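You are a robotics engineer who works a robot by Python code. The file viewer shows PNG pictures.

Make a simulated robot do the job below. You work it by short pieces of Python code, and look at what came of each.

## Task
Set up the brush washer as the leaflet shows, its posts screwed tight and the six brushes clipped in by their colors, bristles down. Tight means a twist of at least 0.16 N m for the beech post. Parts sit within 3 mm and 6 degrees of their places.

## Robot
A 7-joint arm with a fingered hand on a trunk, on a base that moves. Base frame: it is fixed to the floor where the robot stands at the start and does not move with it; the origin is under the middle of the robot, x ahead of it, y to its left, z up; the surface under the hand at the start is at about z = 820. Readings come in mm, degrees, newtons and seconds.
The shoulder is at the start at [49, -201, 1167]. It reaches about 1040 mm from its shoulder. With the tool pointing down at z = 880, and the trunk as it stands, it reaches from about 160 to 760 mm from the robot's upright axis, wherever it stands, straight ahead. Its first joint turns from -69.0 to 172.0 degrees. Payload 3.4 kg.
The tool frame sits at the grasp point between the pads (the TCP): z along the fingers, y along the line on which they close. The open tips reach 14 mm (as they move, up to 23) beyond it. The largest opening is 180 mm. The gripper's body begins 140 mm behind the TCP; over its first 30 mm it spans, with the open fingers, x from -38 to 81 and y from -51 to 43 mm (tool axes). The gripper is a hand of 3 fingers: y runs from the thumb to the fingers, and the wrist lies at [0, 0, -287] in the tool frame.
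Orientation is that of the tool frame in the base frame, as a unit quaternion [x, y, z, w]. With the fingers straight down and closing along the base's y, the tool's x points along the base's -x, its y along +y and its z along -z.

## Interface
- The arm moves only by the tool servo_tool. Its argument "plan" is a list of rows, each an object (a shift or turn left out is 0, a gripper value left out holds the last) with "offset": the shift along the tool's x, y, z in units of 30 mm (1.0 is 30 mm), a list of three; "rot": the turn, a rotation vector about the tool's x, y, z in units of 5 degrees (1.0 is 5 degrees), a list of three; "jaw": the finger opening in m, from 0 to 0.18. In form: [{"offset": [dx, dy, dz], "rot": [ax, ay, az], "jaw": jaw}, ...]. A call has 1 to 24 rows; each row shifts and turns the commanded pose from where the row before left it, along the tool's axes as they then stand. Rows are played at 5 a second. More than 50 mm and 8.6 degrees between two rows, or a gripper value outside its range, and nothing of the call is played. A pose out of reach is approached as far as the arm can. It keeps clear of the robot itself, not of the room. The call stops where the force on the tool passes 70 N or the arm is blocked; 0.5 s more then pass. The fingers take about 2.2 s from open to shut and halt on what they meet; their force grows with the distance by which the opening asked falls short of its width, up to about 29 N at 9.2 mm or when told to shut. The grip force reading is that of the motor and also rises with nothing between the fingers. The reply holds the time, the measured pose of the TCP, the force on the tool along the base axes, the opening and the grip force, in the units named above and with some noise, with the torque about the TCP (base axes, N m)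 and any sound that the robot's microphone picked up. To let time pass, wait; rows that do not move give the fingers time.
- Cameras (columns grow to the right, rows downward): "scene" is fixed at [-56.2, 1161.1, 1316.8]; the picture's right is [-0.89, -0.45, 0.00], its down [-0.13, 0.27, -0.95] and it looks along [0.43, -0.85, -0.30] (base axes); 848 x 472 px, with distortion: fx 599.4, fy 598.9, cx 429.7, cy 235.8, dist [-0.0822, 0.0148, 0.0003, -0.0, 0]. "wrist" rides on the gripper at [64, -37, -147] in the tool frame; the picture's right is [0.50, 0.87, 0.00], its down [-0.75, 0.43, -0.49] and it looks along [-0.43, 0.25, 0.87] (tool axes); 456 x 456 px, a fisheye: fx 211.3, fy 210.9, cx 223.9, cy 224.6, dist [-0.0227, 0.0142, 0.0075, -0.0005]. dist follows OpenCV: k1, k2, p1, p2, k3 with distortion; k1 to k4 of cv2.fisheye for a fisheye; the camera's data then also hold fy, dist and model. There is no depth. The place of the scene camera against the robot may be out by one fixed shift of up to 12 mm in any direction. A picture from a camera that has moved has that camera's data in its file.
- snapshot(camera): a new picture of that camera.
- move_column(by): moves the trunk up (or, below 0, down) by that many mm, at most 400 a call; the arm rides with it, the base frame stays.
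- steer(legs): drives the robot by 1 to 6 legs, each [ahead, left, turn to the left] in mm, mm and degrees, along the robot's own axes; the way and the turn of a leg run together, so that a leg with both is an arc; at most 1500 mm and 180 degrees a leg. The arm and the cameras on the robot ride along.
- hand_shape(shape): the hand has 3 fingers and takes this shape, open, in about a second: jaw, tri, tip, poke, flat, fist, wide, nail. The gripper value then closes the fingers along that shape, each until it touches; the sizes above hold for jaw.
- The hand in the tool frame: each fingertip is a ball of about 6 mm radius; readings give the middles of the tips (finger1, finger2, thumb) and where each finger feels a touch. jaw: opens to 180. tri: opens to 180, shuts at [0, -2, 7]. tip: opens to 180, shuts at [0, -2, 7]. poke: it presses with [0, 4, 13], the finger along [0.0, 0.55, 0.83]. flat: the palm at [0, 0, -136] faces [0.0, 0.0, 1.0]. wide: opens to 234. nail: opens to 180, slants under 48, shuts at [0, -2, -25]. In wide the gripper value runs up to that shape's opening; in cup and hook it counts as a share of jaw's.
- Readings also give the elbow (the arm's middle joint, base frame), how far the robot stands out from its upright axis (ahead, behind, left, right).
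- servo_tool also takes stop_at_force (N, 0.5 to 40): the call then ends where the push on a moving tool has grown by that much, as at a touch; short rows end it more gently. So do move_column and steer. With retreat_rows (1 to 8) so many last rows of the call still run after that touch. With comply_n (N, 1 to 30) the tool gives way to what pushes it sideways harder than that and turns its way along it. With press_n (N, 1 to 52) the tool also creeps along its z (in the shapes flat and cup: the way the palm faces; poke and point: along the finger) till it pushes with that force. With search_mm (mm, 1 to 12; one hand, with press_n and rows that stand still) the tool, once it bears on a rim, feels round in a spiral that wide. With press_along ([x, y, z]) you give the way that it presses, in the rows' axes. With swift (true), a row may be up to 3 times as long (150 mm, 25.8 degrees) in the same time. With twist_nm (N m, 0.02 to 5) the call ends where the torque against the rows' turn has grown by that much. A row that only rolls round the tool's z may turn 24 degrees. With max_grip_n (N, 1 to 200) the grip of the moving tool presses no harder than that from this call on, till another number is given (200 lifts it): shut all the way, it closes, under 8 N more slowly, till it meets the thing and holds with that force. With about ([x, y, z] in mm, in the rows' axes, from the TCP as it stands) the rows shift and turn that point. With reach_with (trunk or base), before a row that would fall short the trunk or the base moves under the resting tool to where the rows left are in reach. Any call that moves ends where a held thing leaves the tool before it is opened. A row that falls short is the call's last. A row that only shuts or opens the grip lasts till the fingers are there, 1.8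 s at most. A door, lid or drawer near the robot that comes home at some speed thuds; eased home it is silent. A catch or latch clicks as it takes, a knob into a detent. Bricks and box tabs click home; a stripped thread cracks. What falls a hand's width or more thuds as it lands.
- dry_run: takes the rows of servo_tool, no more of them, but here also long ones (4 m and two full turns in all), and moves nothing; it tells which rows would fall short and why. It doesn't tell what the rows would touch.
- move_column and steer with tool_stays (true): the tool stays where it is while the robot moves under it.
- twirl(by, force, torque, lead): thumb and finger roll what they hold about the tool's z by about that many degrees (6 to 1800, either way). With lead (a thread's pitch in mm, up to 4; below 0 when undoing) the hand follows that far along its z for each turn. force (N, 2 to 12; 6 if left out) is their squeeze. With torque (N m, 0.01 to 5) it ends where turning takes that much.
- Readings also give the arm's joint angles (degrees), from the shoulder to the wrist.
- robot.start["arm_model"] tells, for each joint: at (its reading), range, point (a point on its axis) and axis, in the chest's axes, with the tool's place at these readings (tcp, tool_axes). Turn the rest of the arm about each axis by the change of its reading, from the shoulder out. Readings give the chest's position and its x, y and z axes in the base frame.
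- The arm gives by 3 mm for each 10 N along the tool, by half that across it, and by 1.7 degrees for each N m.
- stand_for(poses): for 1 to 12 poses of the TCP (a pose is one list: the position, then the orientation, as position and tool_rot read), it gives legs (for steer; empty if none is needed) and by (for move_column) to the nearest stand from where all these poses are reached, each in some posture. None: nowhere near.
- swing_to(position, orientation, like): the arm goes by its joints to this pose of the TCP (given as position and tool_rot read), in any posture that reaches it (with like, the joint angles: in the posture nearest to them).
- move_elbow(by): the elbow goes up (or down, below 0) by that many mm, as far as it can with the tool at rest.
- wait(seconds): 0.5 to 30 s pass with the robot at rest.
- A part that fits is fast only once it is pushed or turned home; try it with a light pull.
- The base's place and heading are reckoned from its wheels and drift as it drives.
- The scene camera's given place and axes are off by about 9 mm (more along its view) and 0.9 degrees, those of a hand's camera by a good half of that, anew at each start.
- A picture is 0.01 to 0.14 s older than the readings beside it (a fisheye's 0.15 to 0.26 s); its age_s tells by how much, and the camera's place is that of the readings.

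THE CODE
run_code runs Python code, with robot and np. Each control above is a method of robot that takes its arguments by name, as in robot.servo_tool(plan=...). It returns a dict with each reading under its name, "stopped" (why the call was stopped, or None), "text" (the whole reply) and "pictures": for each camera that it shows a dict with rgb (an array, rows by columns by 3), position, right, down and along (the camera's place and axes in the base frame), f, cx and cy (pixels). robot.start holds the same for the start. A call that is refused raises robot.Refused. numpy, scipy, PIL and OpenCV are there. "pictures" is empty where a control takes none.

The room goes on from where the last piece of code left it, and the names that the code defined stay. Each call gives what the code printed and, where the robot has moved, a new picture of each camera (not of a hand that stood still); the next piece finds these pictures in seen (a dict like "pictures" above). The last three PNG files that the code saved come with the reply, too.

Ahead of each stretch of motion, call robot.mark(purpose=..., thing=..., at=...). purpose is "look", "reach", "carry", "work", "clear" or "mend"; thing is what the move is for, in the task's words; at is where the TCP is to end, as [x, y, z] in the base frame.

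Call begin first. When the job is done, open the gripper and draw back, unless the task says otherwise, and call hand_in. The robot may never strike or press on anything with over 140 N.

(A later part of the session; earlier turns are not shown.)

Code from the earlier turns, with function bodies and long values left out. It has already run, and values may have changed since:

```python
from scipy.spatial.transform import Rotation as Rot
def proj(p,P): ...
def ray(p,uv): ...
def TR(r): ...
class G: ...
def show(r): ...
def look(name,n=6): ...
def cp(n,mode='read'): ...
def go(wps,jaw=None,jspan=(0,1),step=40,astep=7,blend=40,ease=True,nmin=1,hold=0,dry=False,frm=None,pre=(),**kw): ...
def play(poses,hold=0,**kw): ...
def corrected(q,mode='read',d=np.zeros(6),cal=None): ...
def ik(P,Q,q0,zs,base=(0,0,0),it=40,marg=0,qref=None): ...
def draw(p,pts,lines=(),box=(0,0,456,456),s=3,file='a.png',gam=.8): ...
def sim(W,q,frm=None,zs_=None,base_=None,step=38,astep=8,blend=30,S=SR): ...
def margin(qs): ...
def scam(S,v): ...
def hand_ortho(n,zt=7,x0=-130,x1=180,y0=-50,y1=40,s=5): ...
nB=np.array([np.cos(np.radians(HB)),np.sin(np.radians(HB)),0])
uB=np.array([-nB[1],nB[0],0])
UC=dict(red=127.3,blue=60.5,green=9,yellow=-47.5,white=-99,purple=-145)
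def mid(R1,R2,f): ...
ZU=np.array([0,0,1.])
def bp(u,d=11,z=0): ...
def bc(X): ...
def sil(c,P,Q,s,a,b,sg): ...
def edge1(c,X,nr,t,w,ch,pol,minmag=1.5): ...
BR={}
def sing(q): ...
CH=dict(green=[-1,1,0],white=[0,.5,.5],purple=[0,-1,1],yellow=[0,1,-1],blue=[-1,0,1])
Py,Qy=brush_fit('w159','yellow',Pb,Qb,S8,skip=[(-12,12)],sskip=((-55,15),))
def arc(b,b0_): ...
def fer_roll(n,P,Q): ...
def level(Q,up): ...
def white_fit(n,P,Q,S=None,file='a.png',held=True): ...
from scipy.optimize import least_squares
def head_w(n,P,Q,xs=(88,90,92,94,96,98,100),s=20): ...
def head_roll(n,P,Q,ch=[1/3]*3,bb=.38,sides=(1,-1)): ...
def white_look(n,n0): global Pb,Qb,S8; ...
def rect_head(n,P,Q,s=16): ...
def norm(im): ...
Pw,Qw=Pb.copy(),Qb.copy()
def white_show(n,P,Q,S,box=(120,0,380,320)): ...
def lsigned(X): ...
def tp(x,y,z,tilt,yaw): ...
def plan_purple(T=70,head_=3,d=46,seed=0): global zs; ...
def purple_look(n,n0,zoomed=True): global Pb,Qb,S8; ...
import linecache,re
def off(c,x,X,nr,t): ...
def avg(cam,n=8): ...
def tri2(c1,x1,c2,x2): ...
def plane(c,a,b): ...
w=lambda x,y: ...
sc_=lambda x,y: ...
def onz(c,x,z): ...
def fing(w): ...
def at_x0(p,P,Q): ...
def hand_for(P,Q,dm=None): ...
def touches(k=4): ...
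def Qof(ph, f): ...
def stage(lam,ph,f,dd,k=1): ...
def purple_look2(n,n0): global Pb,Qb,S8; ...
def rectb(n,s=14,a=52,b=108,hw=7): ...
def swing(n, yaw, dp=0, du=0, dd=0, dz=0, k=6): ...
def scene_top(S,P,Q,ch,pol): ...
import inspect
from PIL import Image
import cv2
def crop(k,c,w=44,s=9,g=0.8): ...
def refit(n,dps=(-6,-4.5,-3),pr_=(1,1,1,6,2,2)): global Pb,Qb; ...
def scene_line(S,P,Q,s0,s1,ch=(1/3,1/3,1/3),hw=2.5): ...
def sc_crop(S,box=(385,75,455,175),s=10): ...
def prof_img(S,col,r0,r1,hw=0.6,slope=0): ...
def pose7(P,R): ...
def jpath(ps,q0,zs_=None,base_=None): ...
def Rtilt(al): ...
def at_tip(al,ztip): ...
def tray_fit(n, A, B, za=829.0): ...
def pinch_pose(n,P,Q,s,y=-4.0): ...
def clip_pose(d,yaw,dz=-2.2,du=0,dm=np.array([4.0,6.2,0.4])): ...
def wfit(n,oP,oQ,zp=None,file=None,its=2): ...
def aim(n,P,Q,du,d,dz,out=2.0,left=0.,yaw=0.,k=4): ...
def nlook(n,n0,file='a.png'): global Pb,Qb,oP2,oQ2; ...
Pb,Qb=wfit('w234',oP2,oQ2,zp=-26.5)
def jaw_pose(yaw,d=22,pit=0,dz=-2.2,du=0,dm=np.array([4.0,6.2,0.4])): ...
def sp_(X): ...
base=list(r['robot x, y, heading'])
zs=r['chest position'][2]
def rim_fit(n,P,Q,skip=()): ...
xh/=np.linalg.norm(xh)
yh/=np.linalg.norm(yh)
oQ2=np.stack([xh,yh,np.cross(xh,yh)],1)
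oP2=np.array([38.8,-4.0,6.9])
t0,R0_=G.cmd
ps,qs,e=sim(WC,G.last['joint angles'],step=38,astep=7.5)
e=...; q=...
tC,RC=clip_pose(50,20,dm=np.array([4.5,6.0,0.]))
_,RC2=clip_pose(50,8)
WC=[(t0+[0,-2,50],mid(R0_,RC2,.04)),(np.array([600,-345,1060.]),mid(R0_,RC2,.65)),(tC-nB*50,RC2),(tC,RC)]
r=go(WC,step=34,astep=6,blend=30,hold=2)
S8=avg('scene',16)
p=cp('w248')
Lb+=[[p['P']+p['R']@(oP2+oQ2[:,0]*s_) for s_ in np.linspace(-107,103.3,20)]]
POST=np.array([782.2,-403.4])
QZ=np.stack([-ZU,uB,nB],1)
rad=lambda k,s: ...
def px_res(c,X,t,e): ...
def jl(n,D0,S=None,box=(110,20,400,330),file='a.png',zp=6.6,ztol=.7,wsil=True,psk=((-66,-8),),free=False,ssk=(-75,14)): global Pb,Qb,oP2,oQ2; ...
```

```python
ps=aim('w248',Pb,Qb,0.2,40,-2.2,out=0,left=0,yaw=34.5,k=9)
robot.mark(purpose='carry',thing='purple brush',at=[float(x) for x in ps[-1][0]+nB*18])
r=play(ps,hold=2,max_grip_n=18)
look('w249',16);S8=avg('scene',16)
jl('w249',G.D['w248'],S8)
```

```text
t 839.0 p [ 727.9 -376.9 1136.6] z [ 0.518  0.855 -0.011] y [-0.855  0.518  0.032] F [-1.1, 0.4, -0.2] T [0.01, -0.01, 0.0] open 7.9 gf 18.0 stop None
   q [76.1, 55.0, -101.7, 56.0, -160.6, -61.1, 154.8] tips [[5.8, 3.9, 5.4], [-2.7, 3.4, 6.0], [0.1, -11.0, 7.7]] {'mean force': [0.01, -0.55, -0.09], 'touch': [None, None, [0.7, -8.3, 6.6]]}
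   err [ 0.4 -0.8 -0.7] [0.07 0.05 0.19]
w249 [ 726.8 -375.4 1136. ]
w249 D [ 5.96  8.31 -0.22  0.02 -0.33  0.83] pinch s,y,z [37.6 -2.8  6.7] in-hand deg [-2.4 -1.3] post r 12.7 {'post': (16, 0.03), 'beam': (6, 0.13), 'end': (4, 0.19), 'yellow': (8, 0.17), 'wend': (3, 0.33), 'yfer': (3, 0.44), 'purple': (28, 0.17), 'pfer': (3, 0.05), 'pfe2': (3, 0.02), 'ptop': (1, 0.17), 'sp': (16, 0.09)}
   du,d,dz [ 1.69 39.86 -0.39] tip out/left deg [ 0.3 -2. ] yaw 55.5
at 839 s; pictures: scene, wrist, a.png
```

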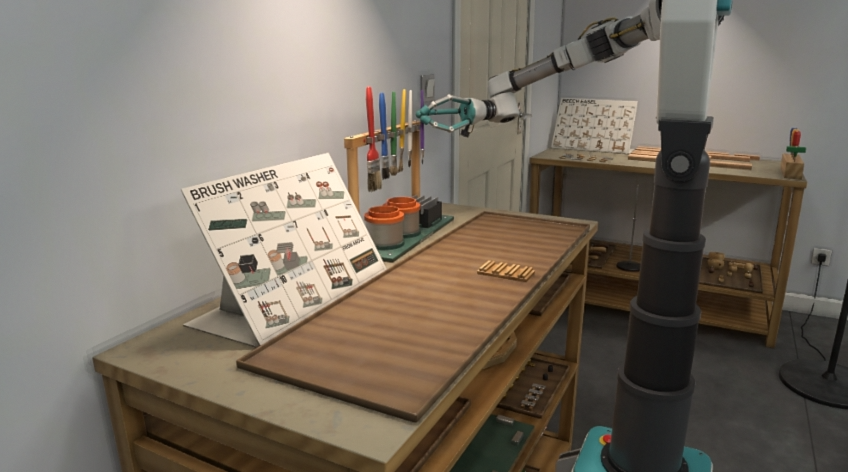

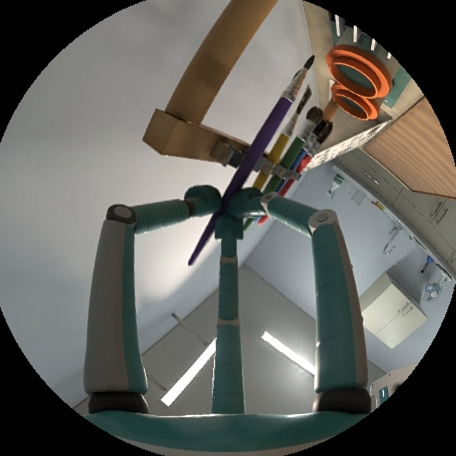

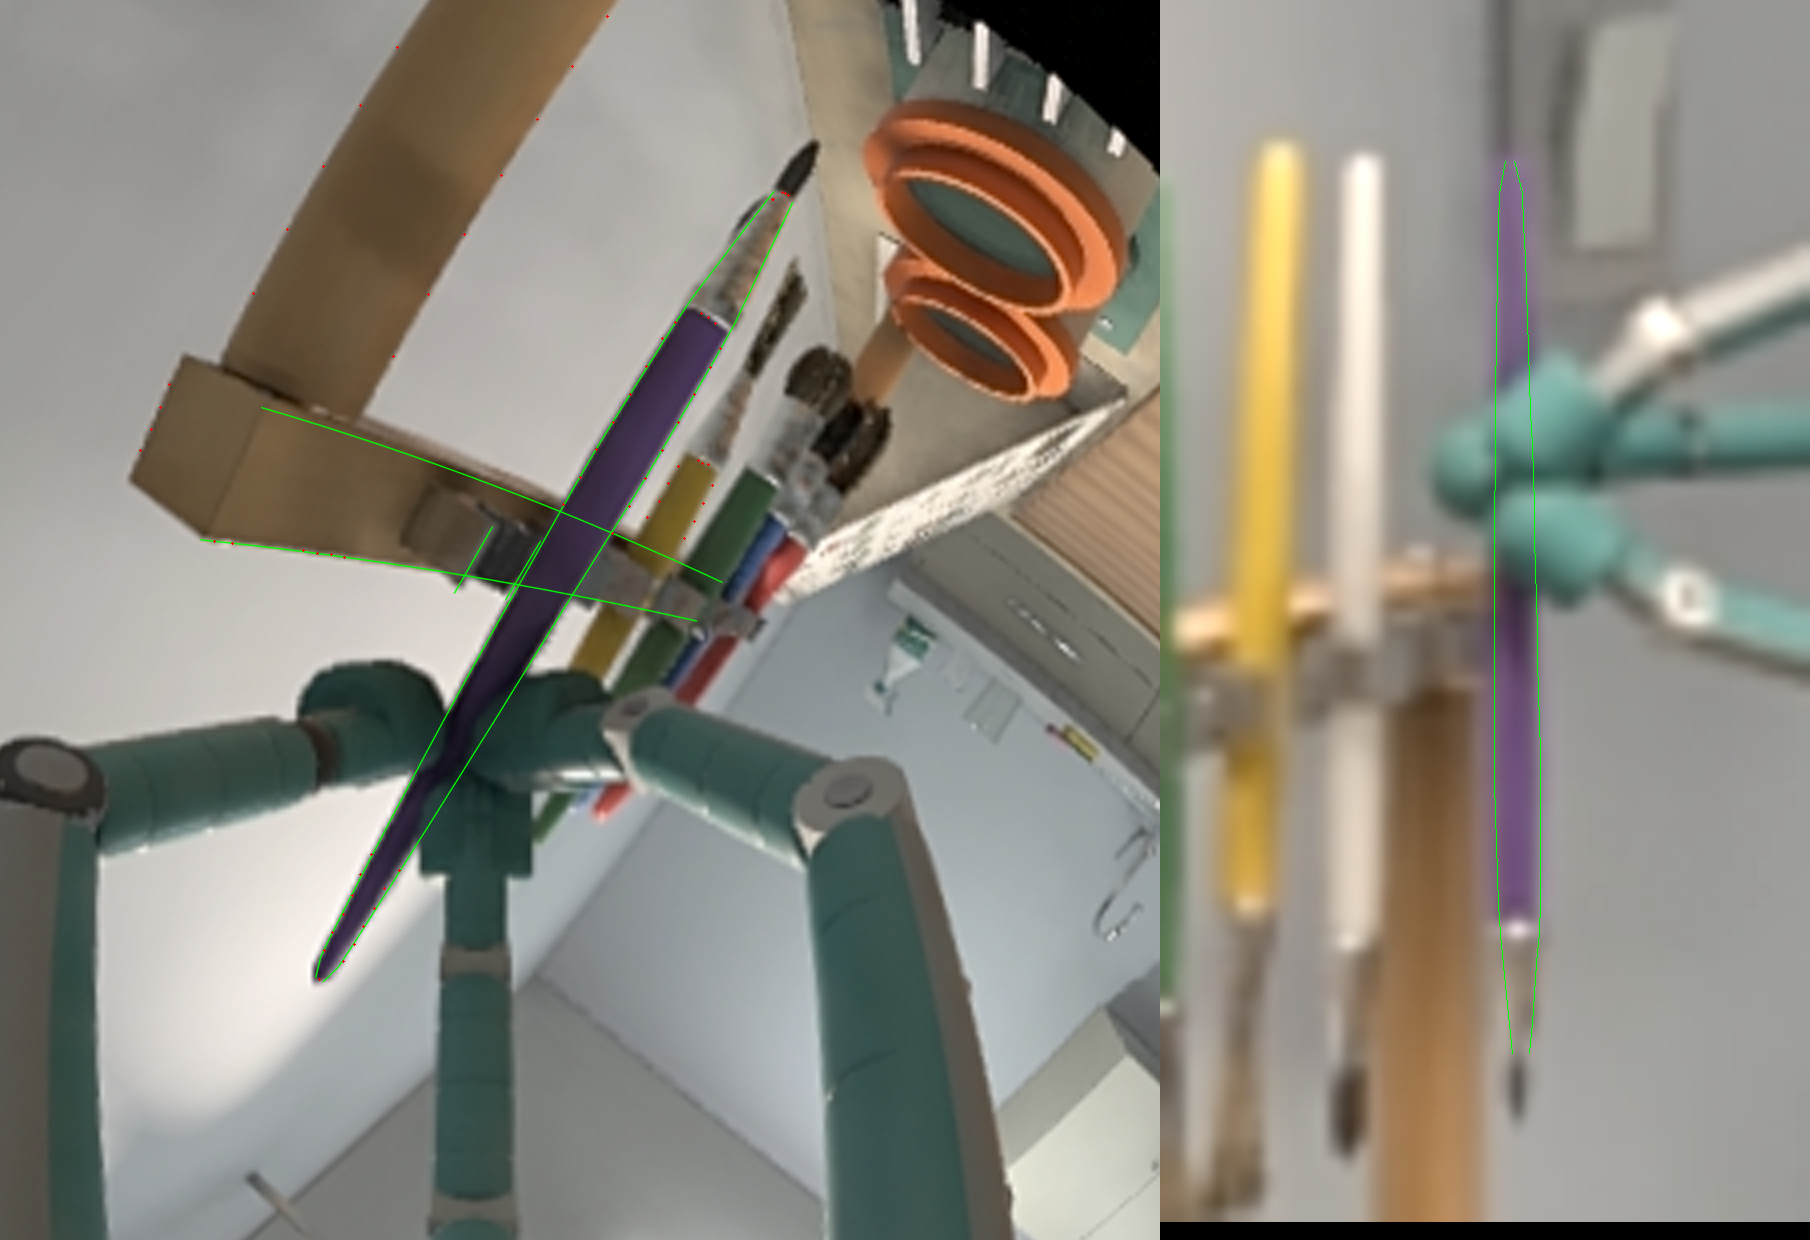

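```python
src=inspect.getsource(jl).replace("for y in (-1,0,1): F.append(('wend'","for y in ((-1,0,1) if p['R'][:,2]@uB<.55 else ()): F.append(('wend'")
src=src.replace("for u in (-197,-193,-176,-172,-168,-164): F.append(('beam',p,bp(u,11,11),ZU,uB,[1,0,-1],-1))","for u in (-197,-193,-176,-172,-168,-164): F.append(('beam',p,bp(u,11,11),ZU,uB,[1,0,-1],-1))\n        for d in ((-7,-2,3,7) if (p['position']-bp(-200,0,0))@uB<-30 else ()): F.append(('etop',p,bp(-200,d,11),ZU,nB,[1,0,-1],-1))")
exec(src)
for D0 in (G.D['w238'],G.D['w248']):
    jl('w249',D0,None,file=None)
    jl('w249',D0,S8,file=None)
p=cp('w249');print(np.round(bc(p['position']),1))
```

```text
w249 D [ 5.21  7.49 -0.42 -0.2  -0.15  0.53] pinch s,y,z [37.5 -2.9  6.7] in-hand deg [-2.5 -1.6] post r 12.8 {'post': (16, 0.07), 'beam': (6, 0.35), 'etop': (4, 0.37), 'end': (4, 0.21), 'yellow': (8, 0.08), 'yfer': (3, 0.07), 'purple': (28, 0.16), 'pfer': (3, 0.11), 'pfe2': (3, 0.03), 'ptop': (1, 0.09)}
   du,d,dz [ 0.62 40.8  -0.52] tip out/left deg [ 0.5 -2.4] yaw 55.2
w249 D [ 5.78  8.1  -0.19 -0.24 -0.13  0.75] pinch s,y,z [37.9 -2.8  6.9] in-hand deg [-2.4 -1.1] post r 12.7 {'post': (16, 0.01), 'beam': (6, 0.25), 'etop': (4, 0.45), 'end': (4, 0.09), 'yellow': (8, 0.13), 'yfer': (3, 0.17), 'purple': (28, 0.14), 'pfer': (3, 0.17), 'pfe2': (3, 0.17), 'ptop': (1, 0.0), 'sp': (16, 0.12)}
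   du,d,dz [ 1.72 40.02 -0.65] tip out/left deg [ 0.4 -2. ] yaw 55.4
w249 D [ 5.42  7.65 -0.33 -0.16 -0.15  0.62] pinch s,y,z [37.5 -2.9  6.7] in-hand deg [-2.5 -1.5] post r 12.8 {'post': (16, 0.12), 'beam': (6, 0.27), 'etop': (4, 0.39), 'end': (4, 0.15), 'yellow': (8, 0.09), 'yfer': (3, 0.15), 'purple': (28, 0.16), 'pfer': (3, 0.11), 'pfe2': (3, 0.02), 'ptop': (1, 0.07)}
   du,d,dz [ 0.81 40.59 -0.47] tip out/left deg [ 0.5 -2.3] yaw 55.3
w249 D [ 5.8   8.17 -0.2  -0.22 -0.18  0.79] pinch s,y,z [37.8 -2.8  6.9] in-hand deg [-2.4 -1.1] post r 12.7 {'post': (16, 0.07), 'beam': (6, 0.25), 'etop': (4, 0.51), 'end': (4, 0.09), 'yellow': (8, 0.14), 'yfer': (3, 0.21), 'purple': (28, 0.13), 'pfer': (3, 0.14), 'pfe2': (3, 0.14), 'ptop': (1, 0.02), 'sp': (16, 0.14)}
   du,d,dz [ 1.77 40.01 -0.61] tip out/left deg [ 0.3 -2. ] yaw 55.4
[-287.8  100.4  -24.8]
at 839 s; pictures: none, as the robot has not moved
```

```python
jl('w249',G.D['w248'],None,file=None)
ps=aim('w249',Pb,Qb,0.5,35.5,-1.7,out=0.3,left=-0.6,k=3)
r=play(ps,hold=2,stop_at_force=3.5)
look('w250',16);S8=avg('scene',16)
jl('w250',G.D['w249'],S8)
jl('w250',G.D['w249'],None,file=None)
```

```text
w249 D [ 5.42  7.65 -0.33 -0.16 -0.15  0.62] pinch s,y,z [37.5 -2.9  6.7] in-hand deg [-2.5 -1.6] post r 12.8 {'post': (16, 0.12), 'beam': (6, 0.27), 'etop': (4, 0.39), 'end': (4, 0.15), 'yellow': (8, 0.09), 'yfer': (3, 0.15), 'purple': (28, 0.14), 'pfer': (3, 0.11), 'pfe2': (3, 0.02), 'ptop': (1, 0.08)}
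   du,d,dz [ 0.78 40.59 -0.42] tip out/left deg [ 0.5 -2.4] yaw 55.3
t 840.1 p [ 731.5 -376.6 1135.4] z [0.52  0.854 0.018] y [-0.854  0.519  0.047] F [0.0, 0.1, 0.5] T [0.01, -0.01, 0.02] open 7.9 gf 18.2 stop None
   q [76.4, 52.5, -105.3, 51.5, -155.7, -64.6, 153.4] tips [[5.8, 3.9, 5.4], [-2.7, 3.4, 6.0], [0.1, -11.0, 7.7]] {'mean force': [0.11, -0.33, -0.17], 'touch': [None, None, [0.1, -7.9, 6.3]]}
   err [-1.   0.6 -0.5] [0.15 0.   0.05]
w250 [ 732.8 -377.  1134.8]
w250 D [ 6.23  8.45 -0.   -0.26 -0.35  0.8 ] pinch s,y,z [38.1 -2.7  7.5] in-hand deg [-2.2 -0.9] post r 12.7 {'post': (16, 0.02), 'beam': (6, 0.28), 'etop': (4, 0.09), 'end': (4, 0.08), 'yellow': (8, 0.22), 'yfer': (3, 0.23), 'purple': (28, 0.16), 'pfer': (3, 0.27), 'pfe2': (3, 0.34), 'ptop': (1, 0.3), 'sp': (16, 0.49)}
   du,d,dz [ 2.91 34.26 -1.74] tip out/left deg [-0.   0.1] yaw 55.4
w250 D [ 5.9   8.02 -0.18 -0.25 -0.35  0.69] pinch s,y,z [37.5 -2.8  7. ] in-hand deg [-2.5 -1.8] post r 12.8 {'post': (16, 0.06), 'beam': (6, 0.34), 'etop': (4, 0.15), 'end': (4, 0.1), 'yellow': (8, 0.13), 'yfer': (3, 0.18), 'purple': (28, 0.12), 'pfer': (3, 0.04), 'pfe2': (3, 0.06), 'ptop': (1, 0.37)}
   du,d,dz [ 1.49 35.03 -1.32] tip out/left deg [ 0.3 -0.7] yaw 55.3
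at 840 s; pictures: scene, wrist, a.png
```

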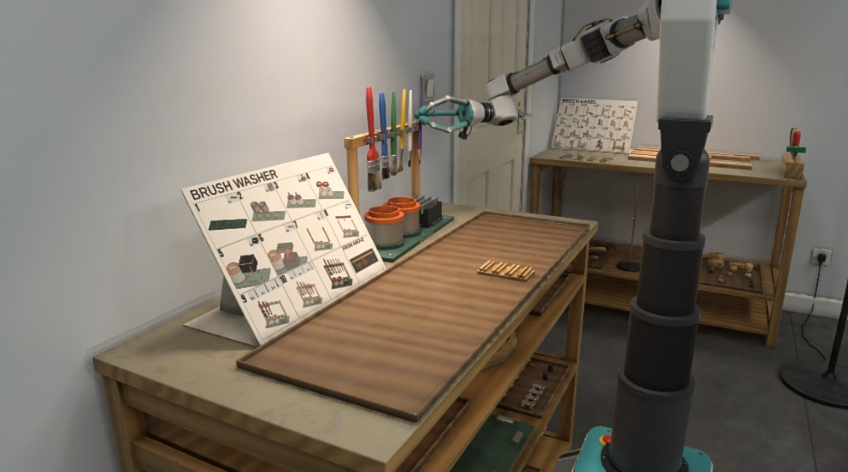

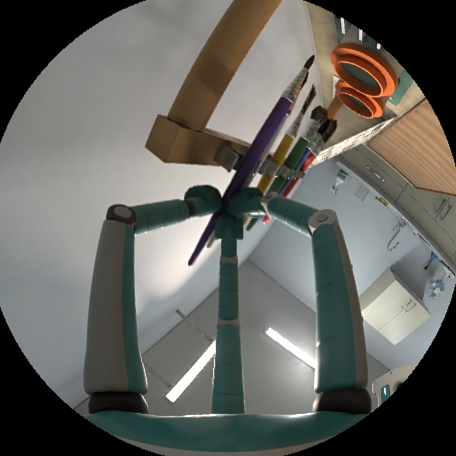

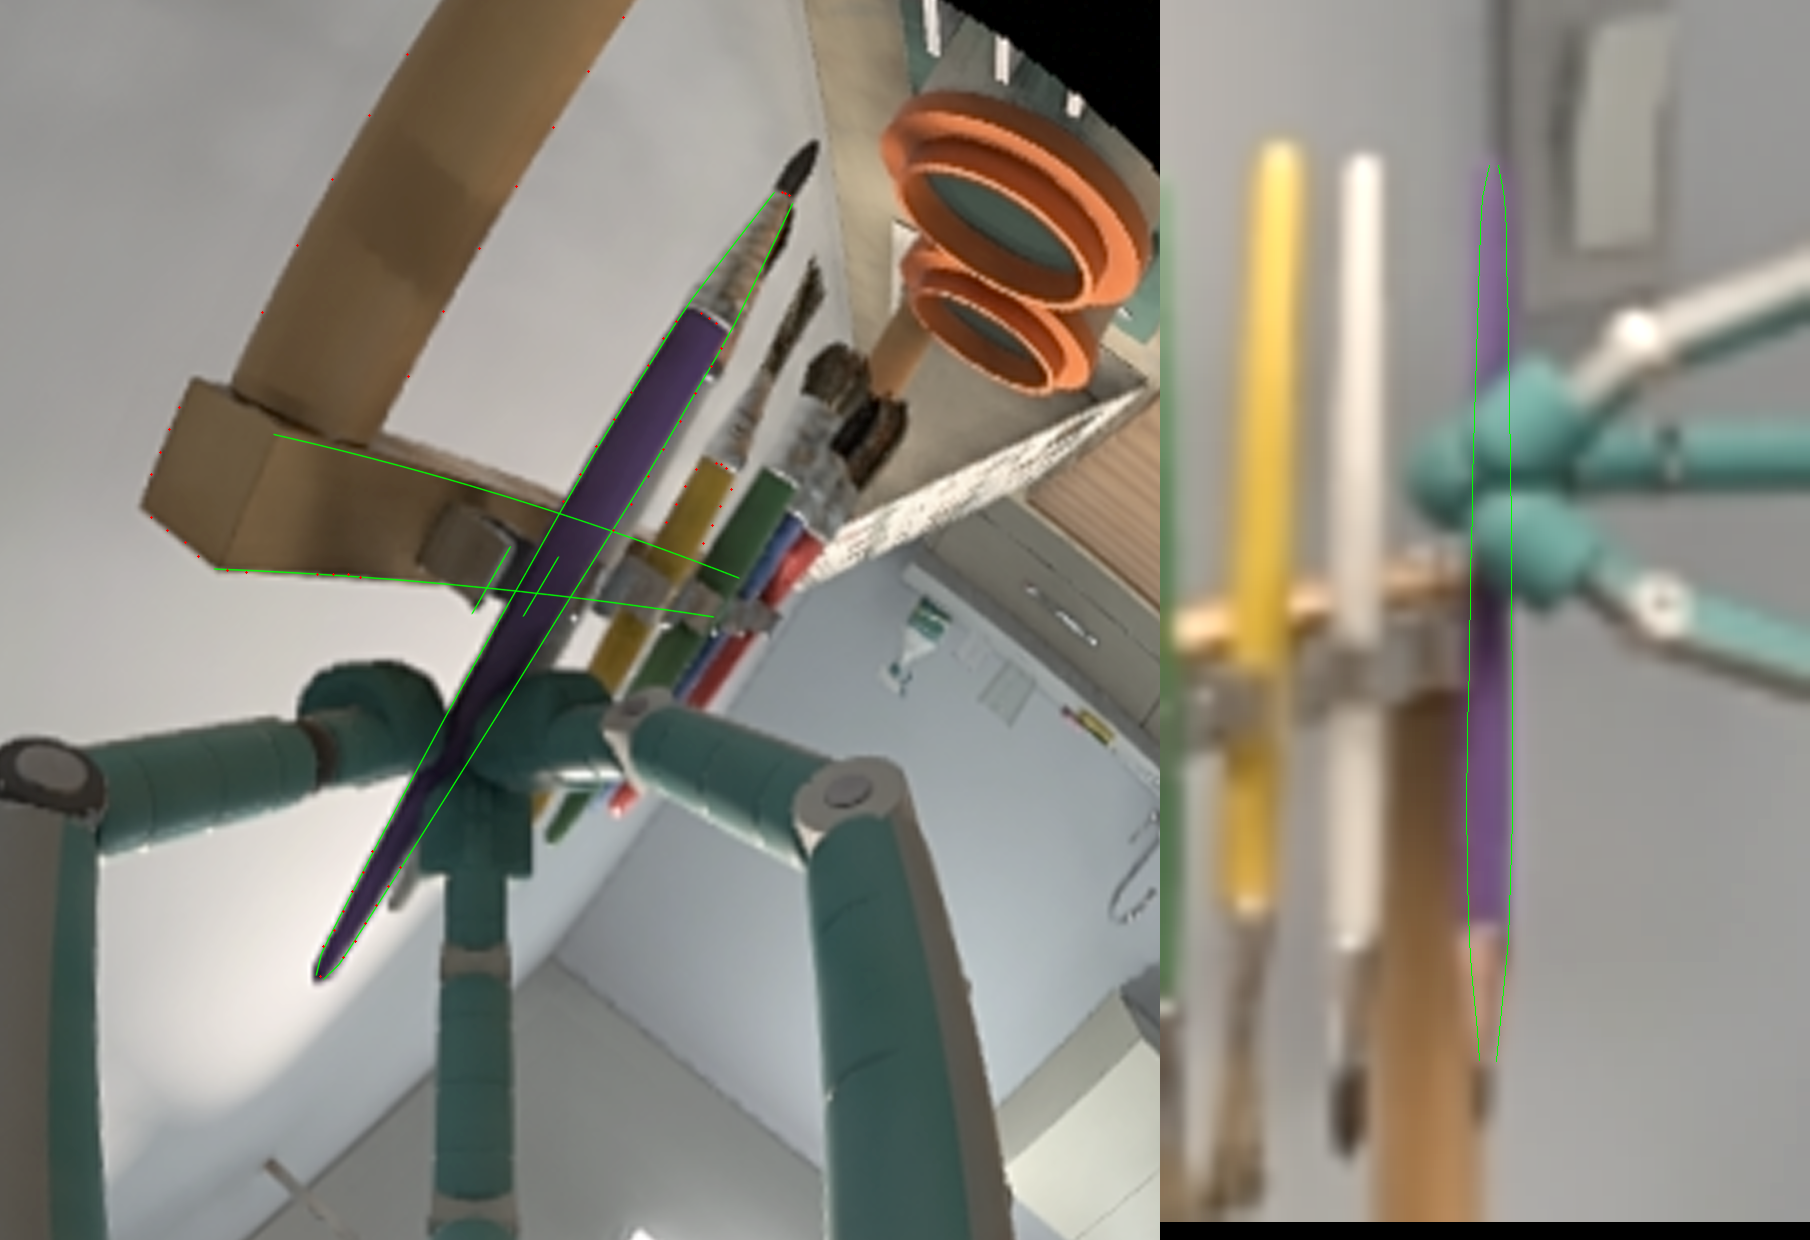

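```python
t0,R0_=G.cmd
t0=t0-uB*0.7-ZU*0.6
ps=[(t0+nB*s,R0_,None) for s in (2,5,8,10.6,12.6,14.1,15.3,16.3)]
robot.mark(purpose='work',thing='purple brush',at=[float(x) for x in ps[-1][0]])
r=play(ps,hold=2,stop_at_force=3)
print('HEARD',r.get('heard'),r.get('mean force'))
look('w251',16);S8=avg('scene',16)
jl('w251',G.D['w250'],None,free=True)
```

```text
t 842.4 p [ 746.1 -375.4 1135.9] z [0.518 0.855 0.017] y [-0.855  0.517  0.045] F [-1.4, -0.3, 1.3] T [0.01, -0.01, 0.01] open 7.9 gf 17.9 stop stopped in row 9: the force on the tool changed by as much as was asked; the commanded pose now lies on the row's line, as far along as the tool got
   q [80.8, 47.8, -117.1, 45.3, -146.2, -68.9, 151.7] tips [[3.9, 4.6, 6.2], [-3.4, 4.5, 6.1], [0.0, -9.9, 5.8]] {'touch': [None, None, [-0.5, -7.0, 5.3]], 'heard': 'snap'}
   err [-2.7  1.3  0.6] [ 0.08 -0.04  0.2 ]
HEARD snap None
w251 [ 746.3 -377.1 1136. ]
w251 D [ 6.03  7.79 -0.41 -0.38 -0.08  0.5 ] pinch s,y,z [37.3 -2.6  6.1] in-hand deg [-2.5 -2.7] post r 12.8 {'post': (16, 0.09), 'beam': (6, 0.14), 'etop': (4, 0.31), 'end': (4, 0.12), 'yellow': (8, 0.22), 'yfer': (3, 0.32), 'purple': (28, 0.13), 'pfer': (3, 0.01), 'pfe2': (3, 0.03), 'ptop': (1, 0.46)}
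   du,d,dz [-0.39 22.07 -0.52] tip out/left deg [ 1.  -1.6] yaw 55.2
at 842 s; pictures: scene, wrist, a.png
```

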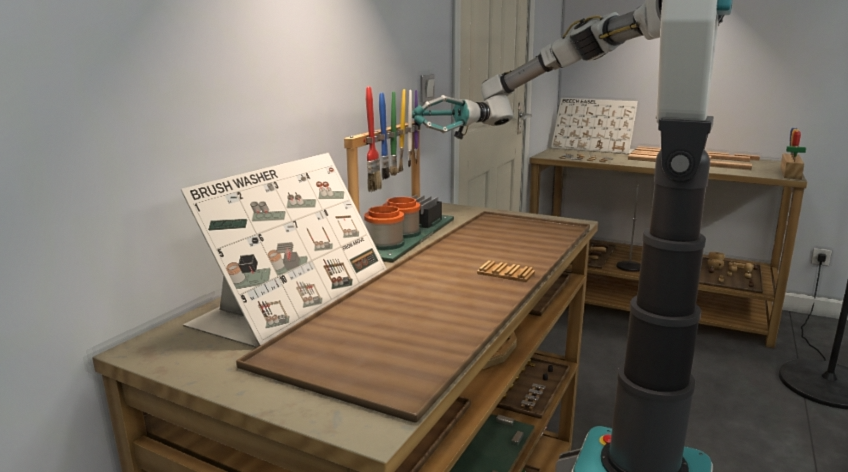

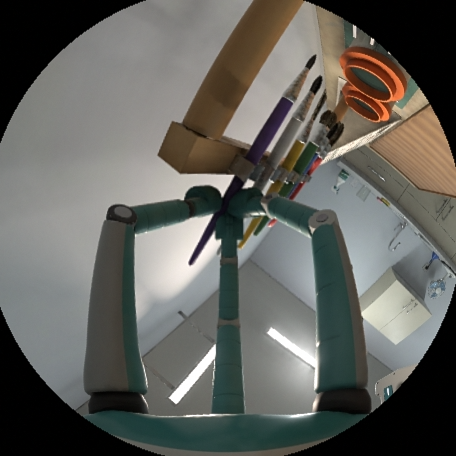

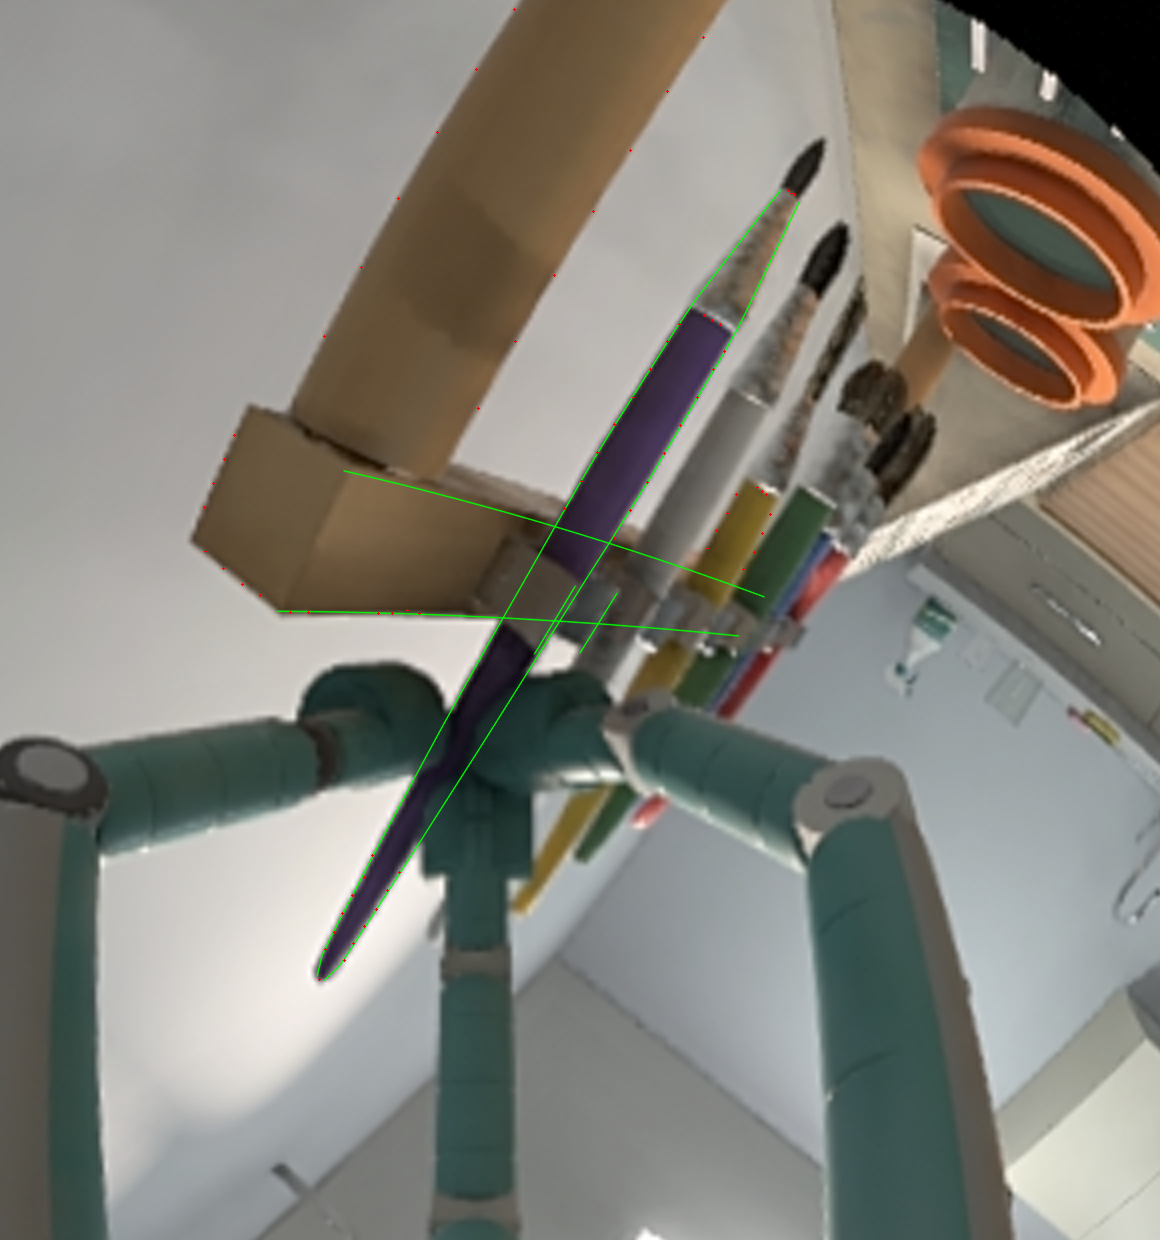

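```python
robot.mark(purpose='clear',thing='purple brush',at=[float(x) for x in G.cmd[0]+ZU*10-G.cmd[1][:,2]*60])
r=robot.servo_tool(plan=[{'jaw':.013},{'jaw':.019},{'jaw':.027},{},{},{}]);show(r);G.last=r;G.jaw=.027
print('HEARD',r.get('heard'))
G.cmd=TR(r)
look('w252',12);S8=avg('scene',12)
jl('w252',G.D['w251'],None,free=True,ztol=1.5)
Image.fromarray(hand_ortho('w252',zt=7,x0=-80,x1=100)).save('c.png')
```

```text
t 844.6 p [ 746.5 -375.4 1135.7] z [0.519 0.855 0.018] y [-0.854  0.518  0.047] F [-0.1, 0.0, 0.7] T [0.0, 0.02, 0.0] open 27.2 gf 0.1 stop None
   q [80.8, 47.9, -117.1, 45.4, -146.2, -68.8, 151.6] tips [[17.1, 10.5, 6.9], [-17.0, 10.1, 7.3], [0.4, -19.0, 7.3]] {'mean force': [-0.27, -0.03, 0.2], 'heard': 'pop'}
HEARD pop
w252 [ 746.6 -377.2 1135.9]
w252 D [ 6.71  8.34 -0.09 -0.3   0.    0.72] pinch s,y,z [71.4  1.8  6.6] in-hand deg [-10.7 -50.5] post r 12.7 {'post': (16, 0.02), 'beam': (6, 0.36), 'etop': (4, 0.32), 'end': (4, 0.13), 'yellow': (8, 0.09), 'yfer': (3, 0.09), 'purple': (14, 0.99), 'pfe2': (3, 1.12)}
   du,d,dz [-54.23  49.31   4.66] tip out/left deg [ 20.6 -46.7] yaw 55.4
at 845 s; pictures: scene, wrist, a.png, c.png
```

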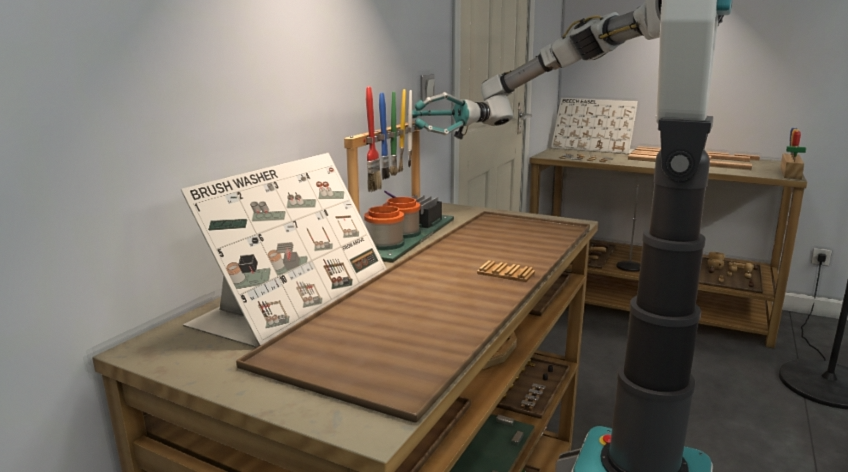

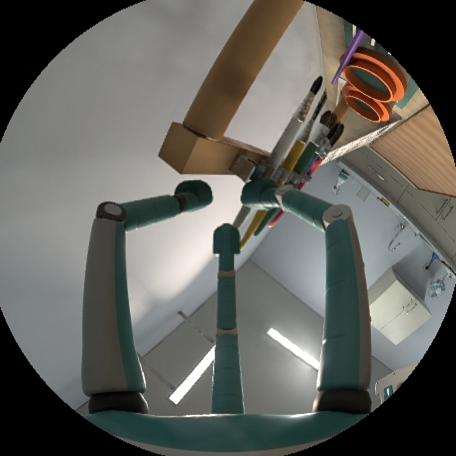

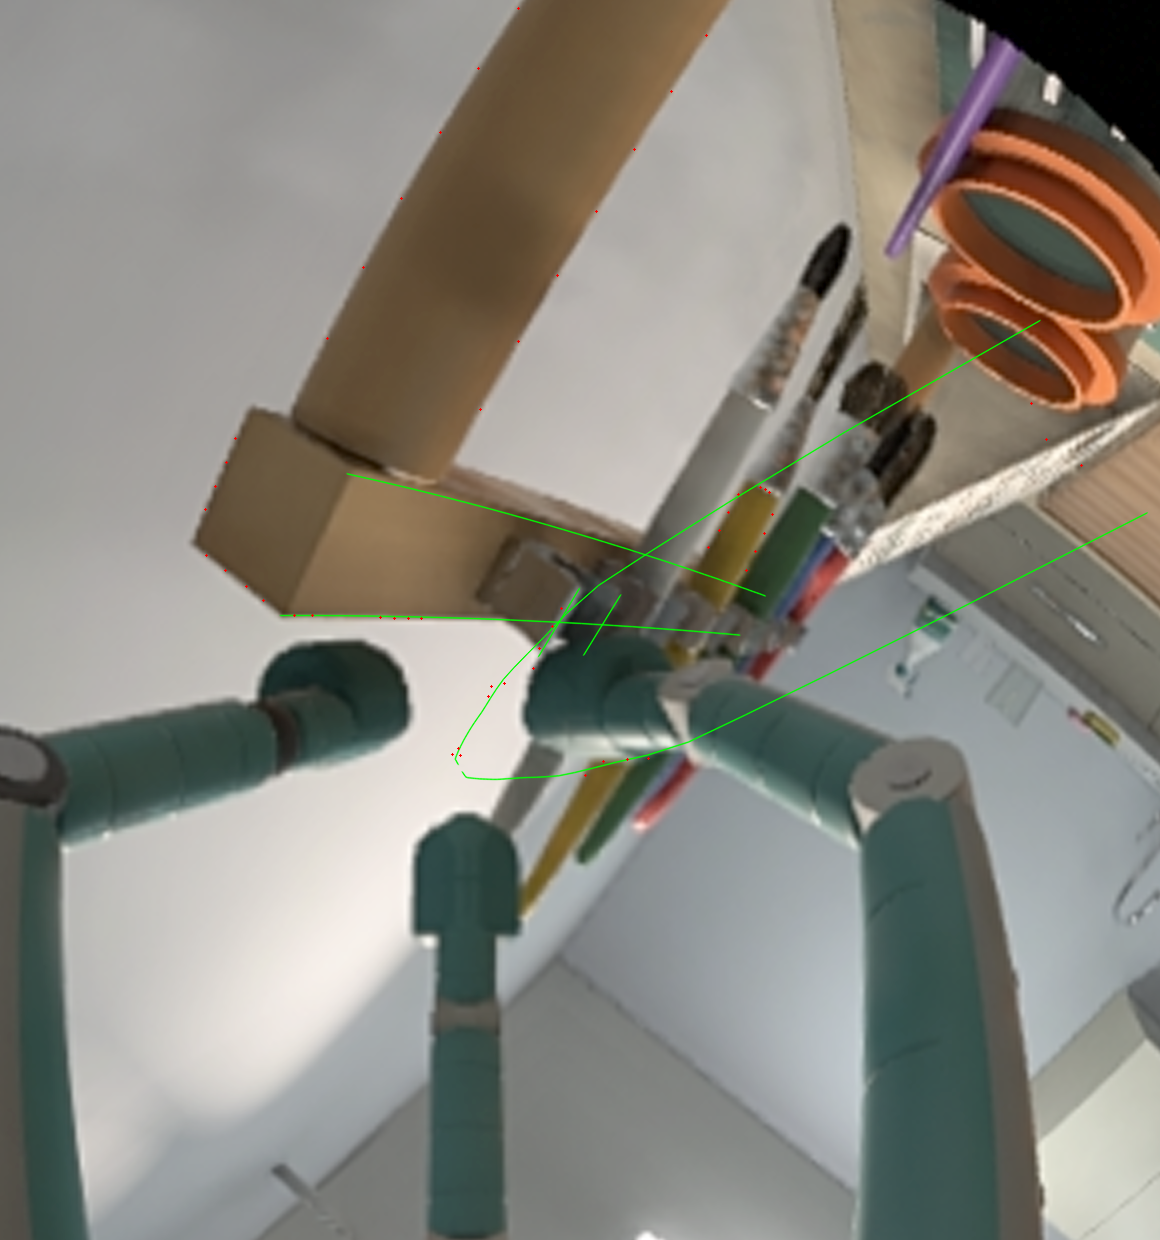

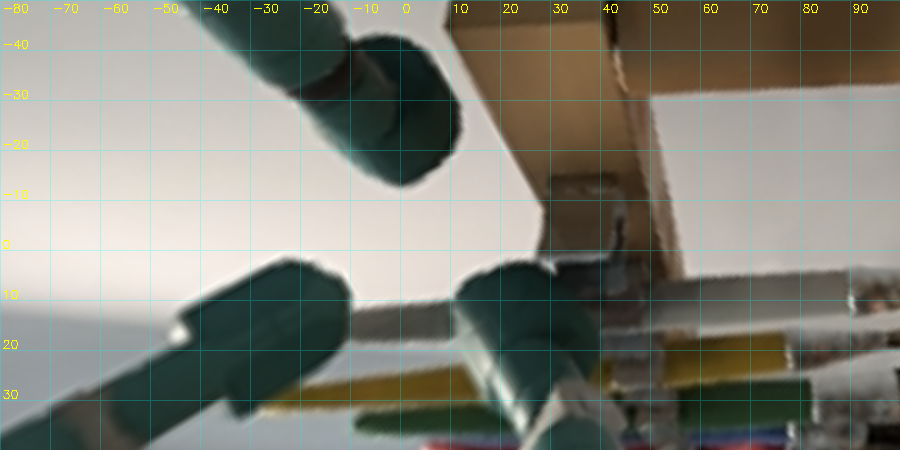

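```python
S36=avg('scene',30)
bx=(355,175,455,245);a=np.array(sc_crop(S36,bx,14));a=(np.clip(a/220.,0,1)**.7*255).astype(np.uint8);Image.fromarray(a).save('c.png')
G.D['w252']=G.D['w251'].copy()
p=cp('w252');draw(p,[],[],box=(290,0,430,140),s=8,file='a.png',gam=.65)
print(r['text'])
```

```text
time_s: 844.6
position: [746.5, -375.4, 1135.7]
tool_rot: [-0.329, 0.618, 0.364, 0.613]
force: [-0.1, 0.0, 0.7]
mean force: [-0.27, -0.03, 0.2]
wrist_torque: [0.0, 0.02, 0.0]
opening: 27.2
gripper_force: 0.1
shape: jaw
fingertips: [[17.1, 10.5, 6.9], [-17.0, 10.1, 7.3], [0.4, -19.0, 7.3]]
joint angles: [80.8, 47.9, -117.1, 45.4, -146.2, -68.8, 151.6]
elbow: [312.0, -569.0, 1350.6]
joints allow a turn about the tool's z of: [20.0, -330.0]
trunk travel left (down, up): [-515.0, 27.0]
robot x, y, heading: [19.9, -104.6, -0.2]
stands out: [757.0, 277.0, 265.0, 589.0]
chest position: [24.1, -106.0, 1409.2]
chest axes: [[1.0, -0.0061, -0.0037], [0.0061, 1.0, 0.0056], [0.0037, -0.0057, 1.0]]
heard: pop
at 845 s; pictures: c.png, a.png
```

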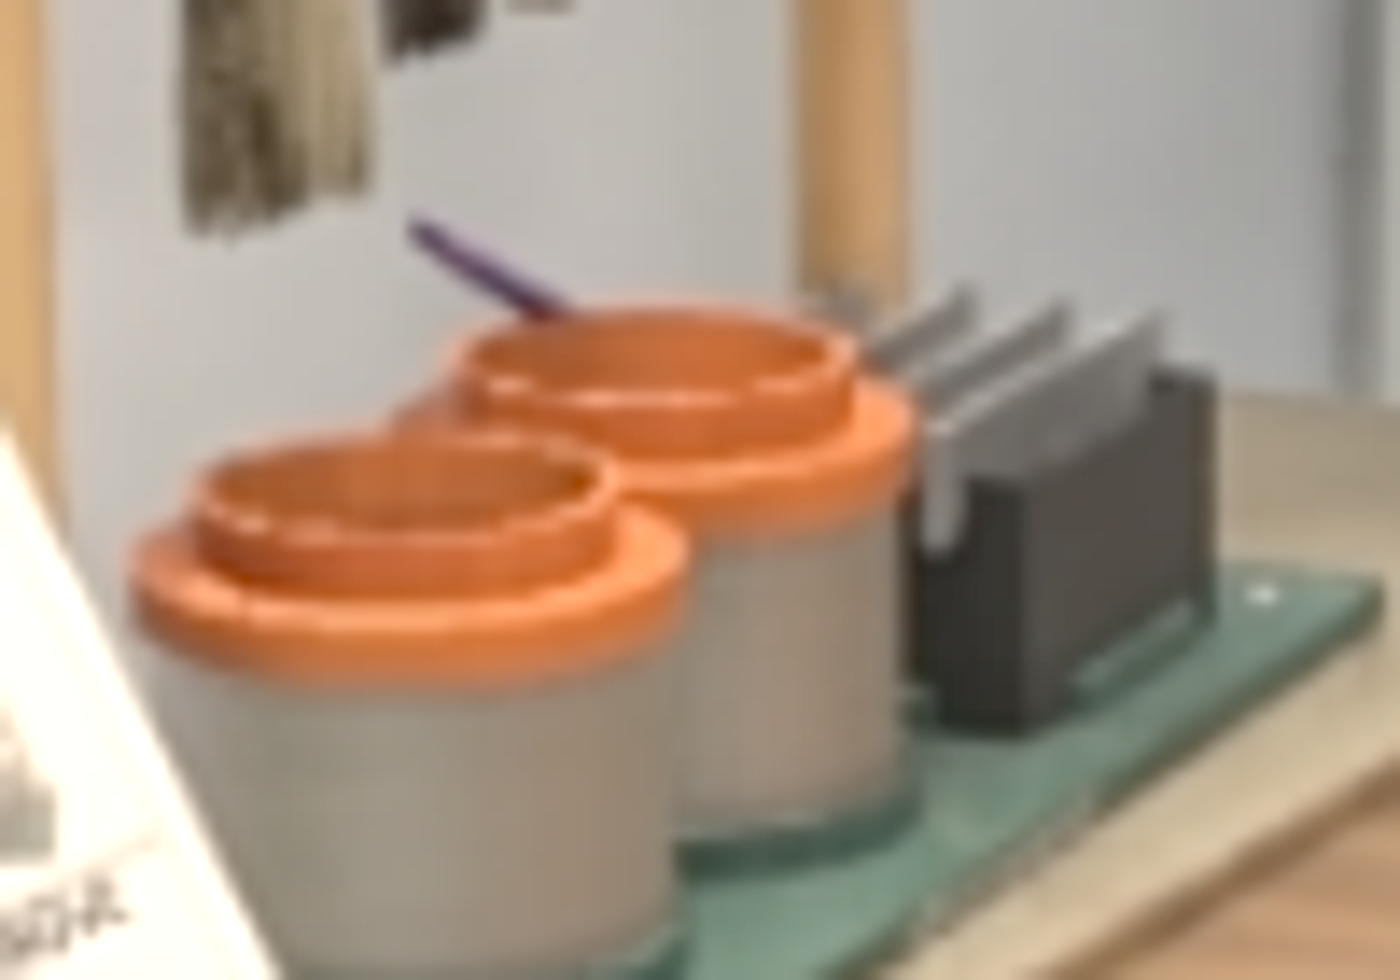

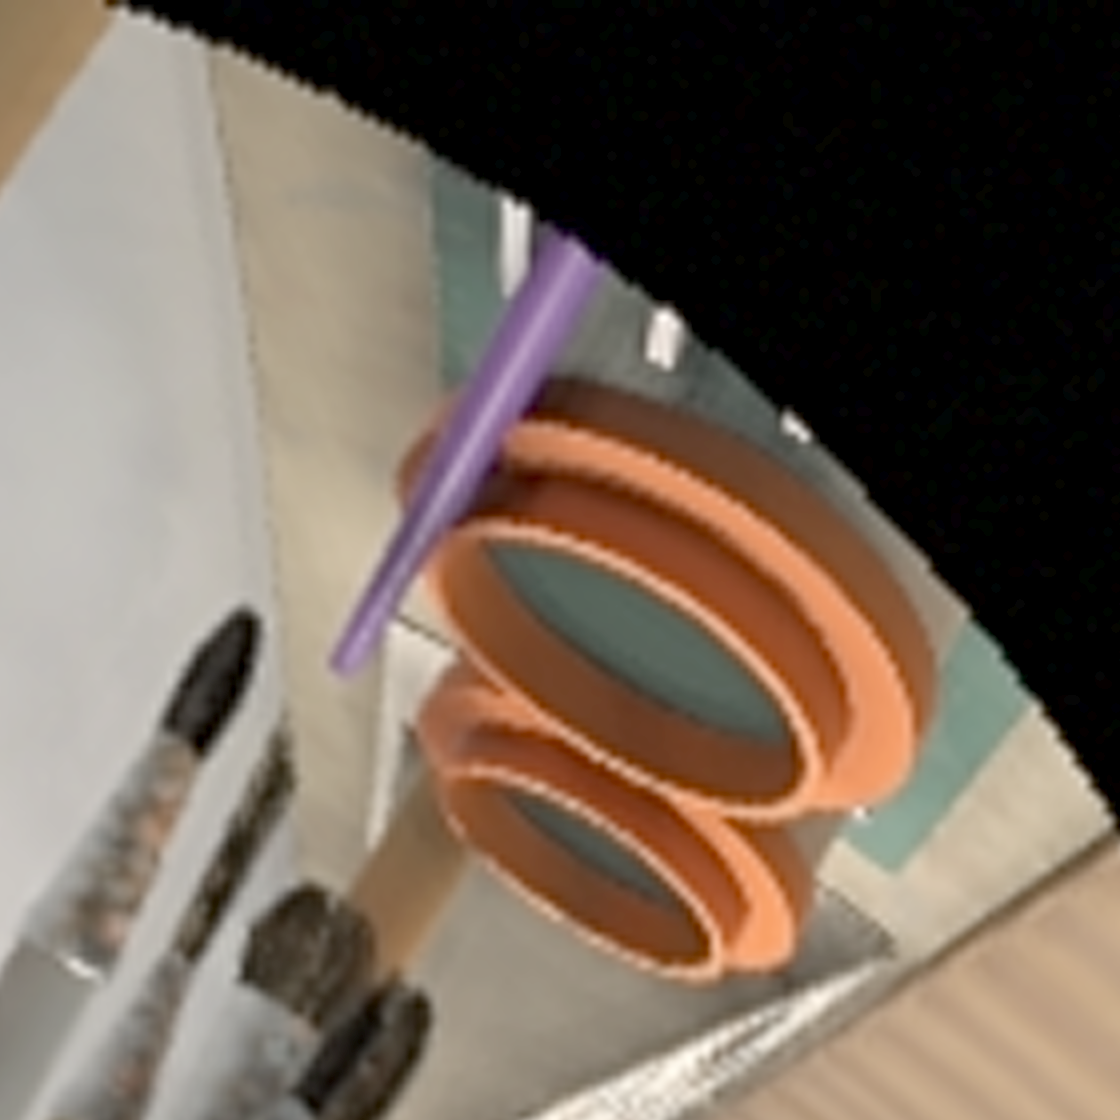

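```python
c=scam(S36,G.sv);p=cp('w252')
def tri_(pairs):
    A=np.zeros((3,3));b=np.zeros(3)
    for cam,x in pairs:
        r_=ray(cam,np.array(x,float));r_/=np.linalg.norm(r_);M=np.eye(3)-np.outer(r_,r_);A+=M;b+=M@cam['position']
    X=np.linalg.solve(A,b);return X,[np.round(proj(cam,X[None])[0]-x,1) for cam,x in pairs]
ws=lambda x,y:(x/8+290-.5,y/8-.5);ss=lambda x,y:(x/14+355-.5,y/14+175-.5)
Xt,e=tri_([(p,ws(340,675)),(c,ss(412,222))]);print('top',Xt.round(1),np.round(bc(Xt),1),e)
n1=np.cross(ray(p,np.array(ws(345,662))),ray(p,np.array(ws(574,245))));n2=np.cross(ray(c,np.array(ss(418,228))),ray(c,np.array(ss(550,312))))
dv=np.cross(n1,n2);dv/=np.linalg.norm(dv);dv*=-np.sign(dv[2]);print('dir u,d,z',np.round([dv@uB,-dv@nB,dv[2]],3))
for s_ in (0,40,69,107,140,166,210): print(s_-107,np.round(bc(Xt+dv*s_),1))
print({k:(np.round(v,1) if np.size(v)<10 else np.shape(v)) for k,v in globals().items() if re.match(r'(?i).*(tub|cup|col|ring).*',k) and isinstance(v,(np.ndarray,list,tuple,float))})
```

```text
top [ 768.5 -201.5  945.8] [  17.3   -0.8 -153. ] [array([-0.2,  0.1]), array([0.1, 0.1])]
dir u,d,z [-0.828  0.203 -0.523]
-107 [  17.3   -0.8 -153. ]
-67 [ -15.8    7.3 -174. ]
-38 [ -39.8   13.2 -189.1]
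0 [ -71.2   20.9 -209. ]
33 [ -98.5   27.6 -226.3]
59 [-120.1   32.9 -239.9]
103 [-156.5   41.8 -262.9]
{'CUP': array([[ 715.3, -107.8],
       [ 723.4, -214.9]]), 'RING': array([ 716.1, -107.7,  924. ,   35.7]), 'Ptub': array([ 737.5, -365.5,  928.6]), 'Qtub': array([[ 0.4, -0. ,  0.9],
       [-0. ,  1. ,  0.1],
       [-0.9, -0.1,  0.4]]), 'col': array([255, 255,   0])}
at 845 s; pictures: none, as the robot has not moved
```

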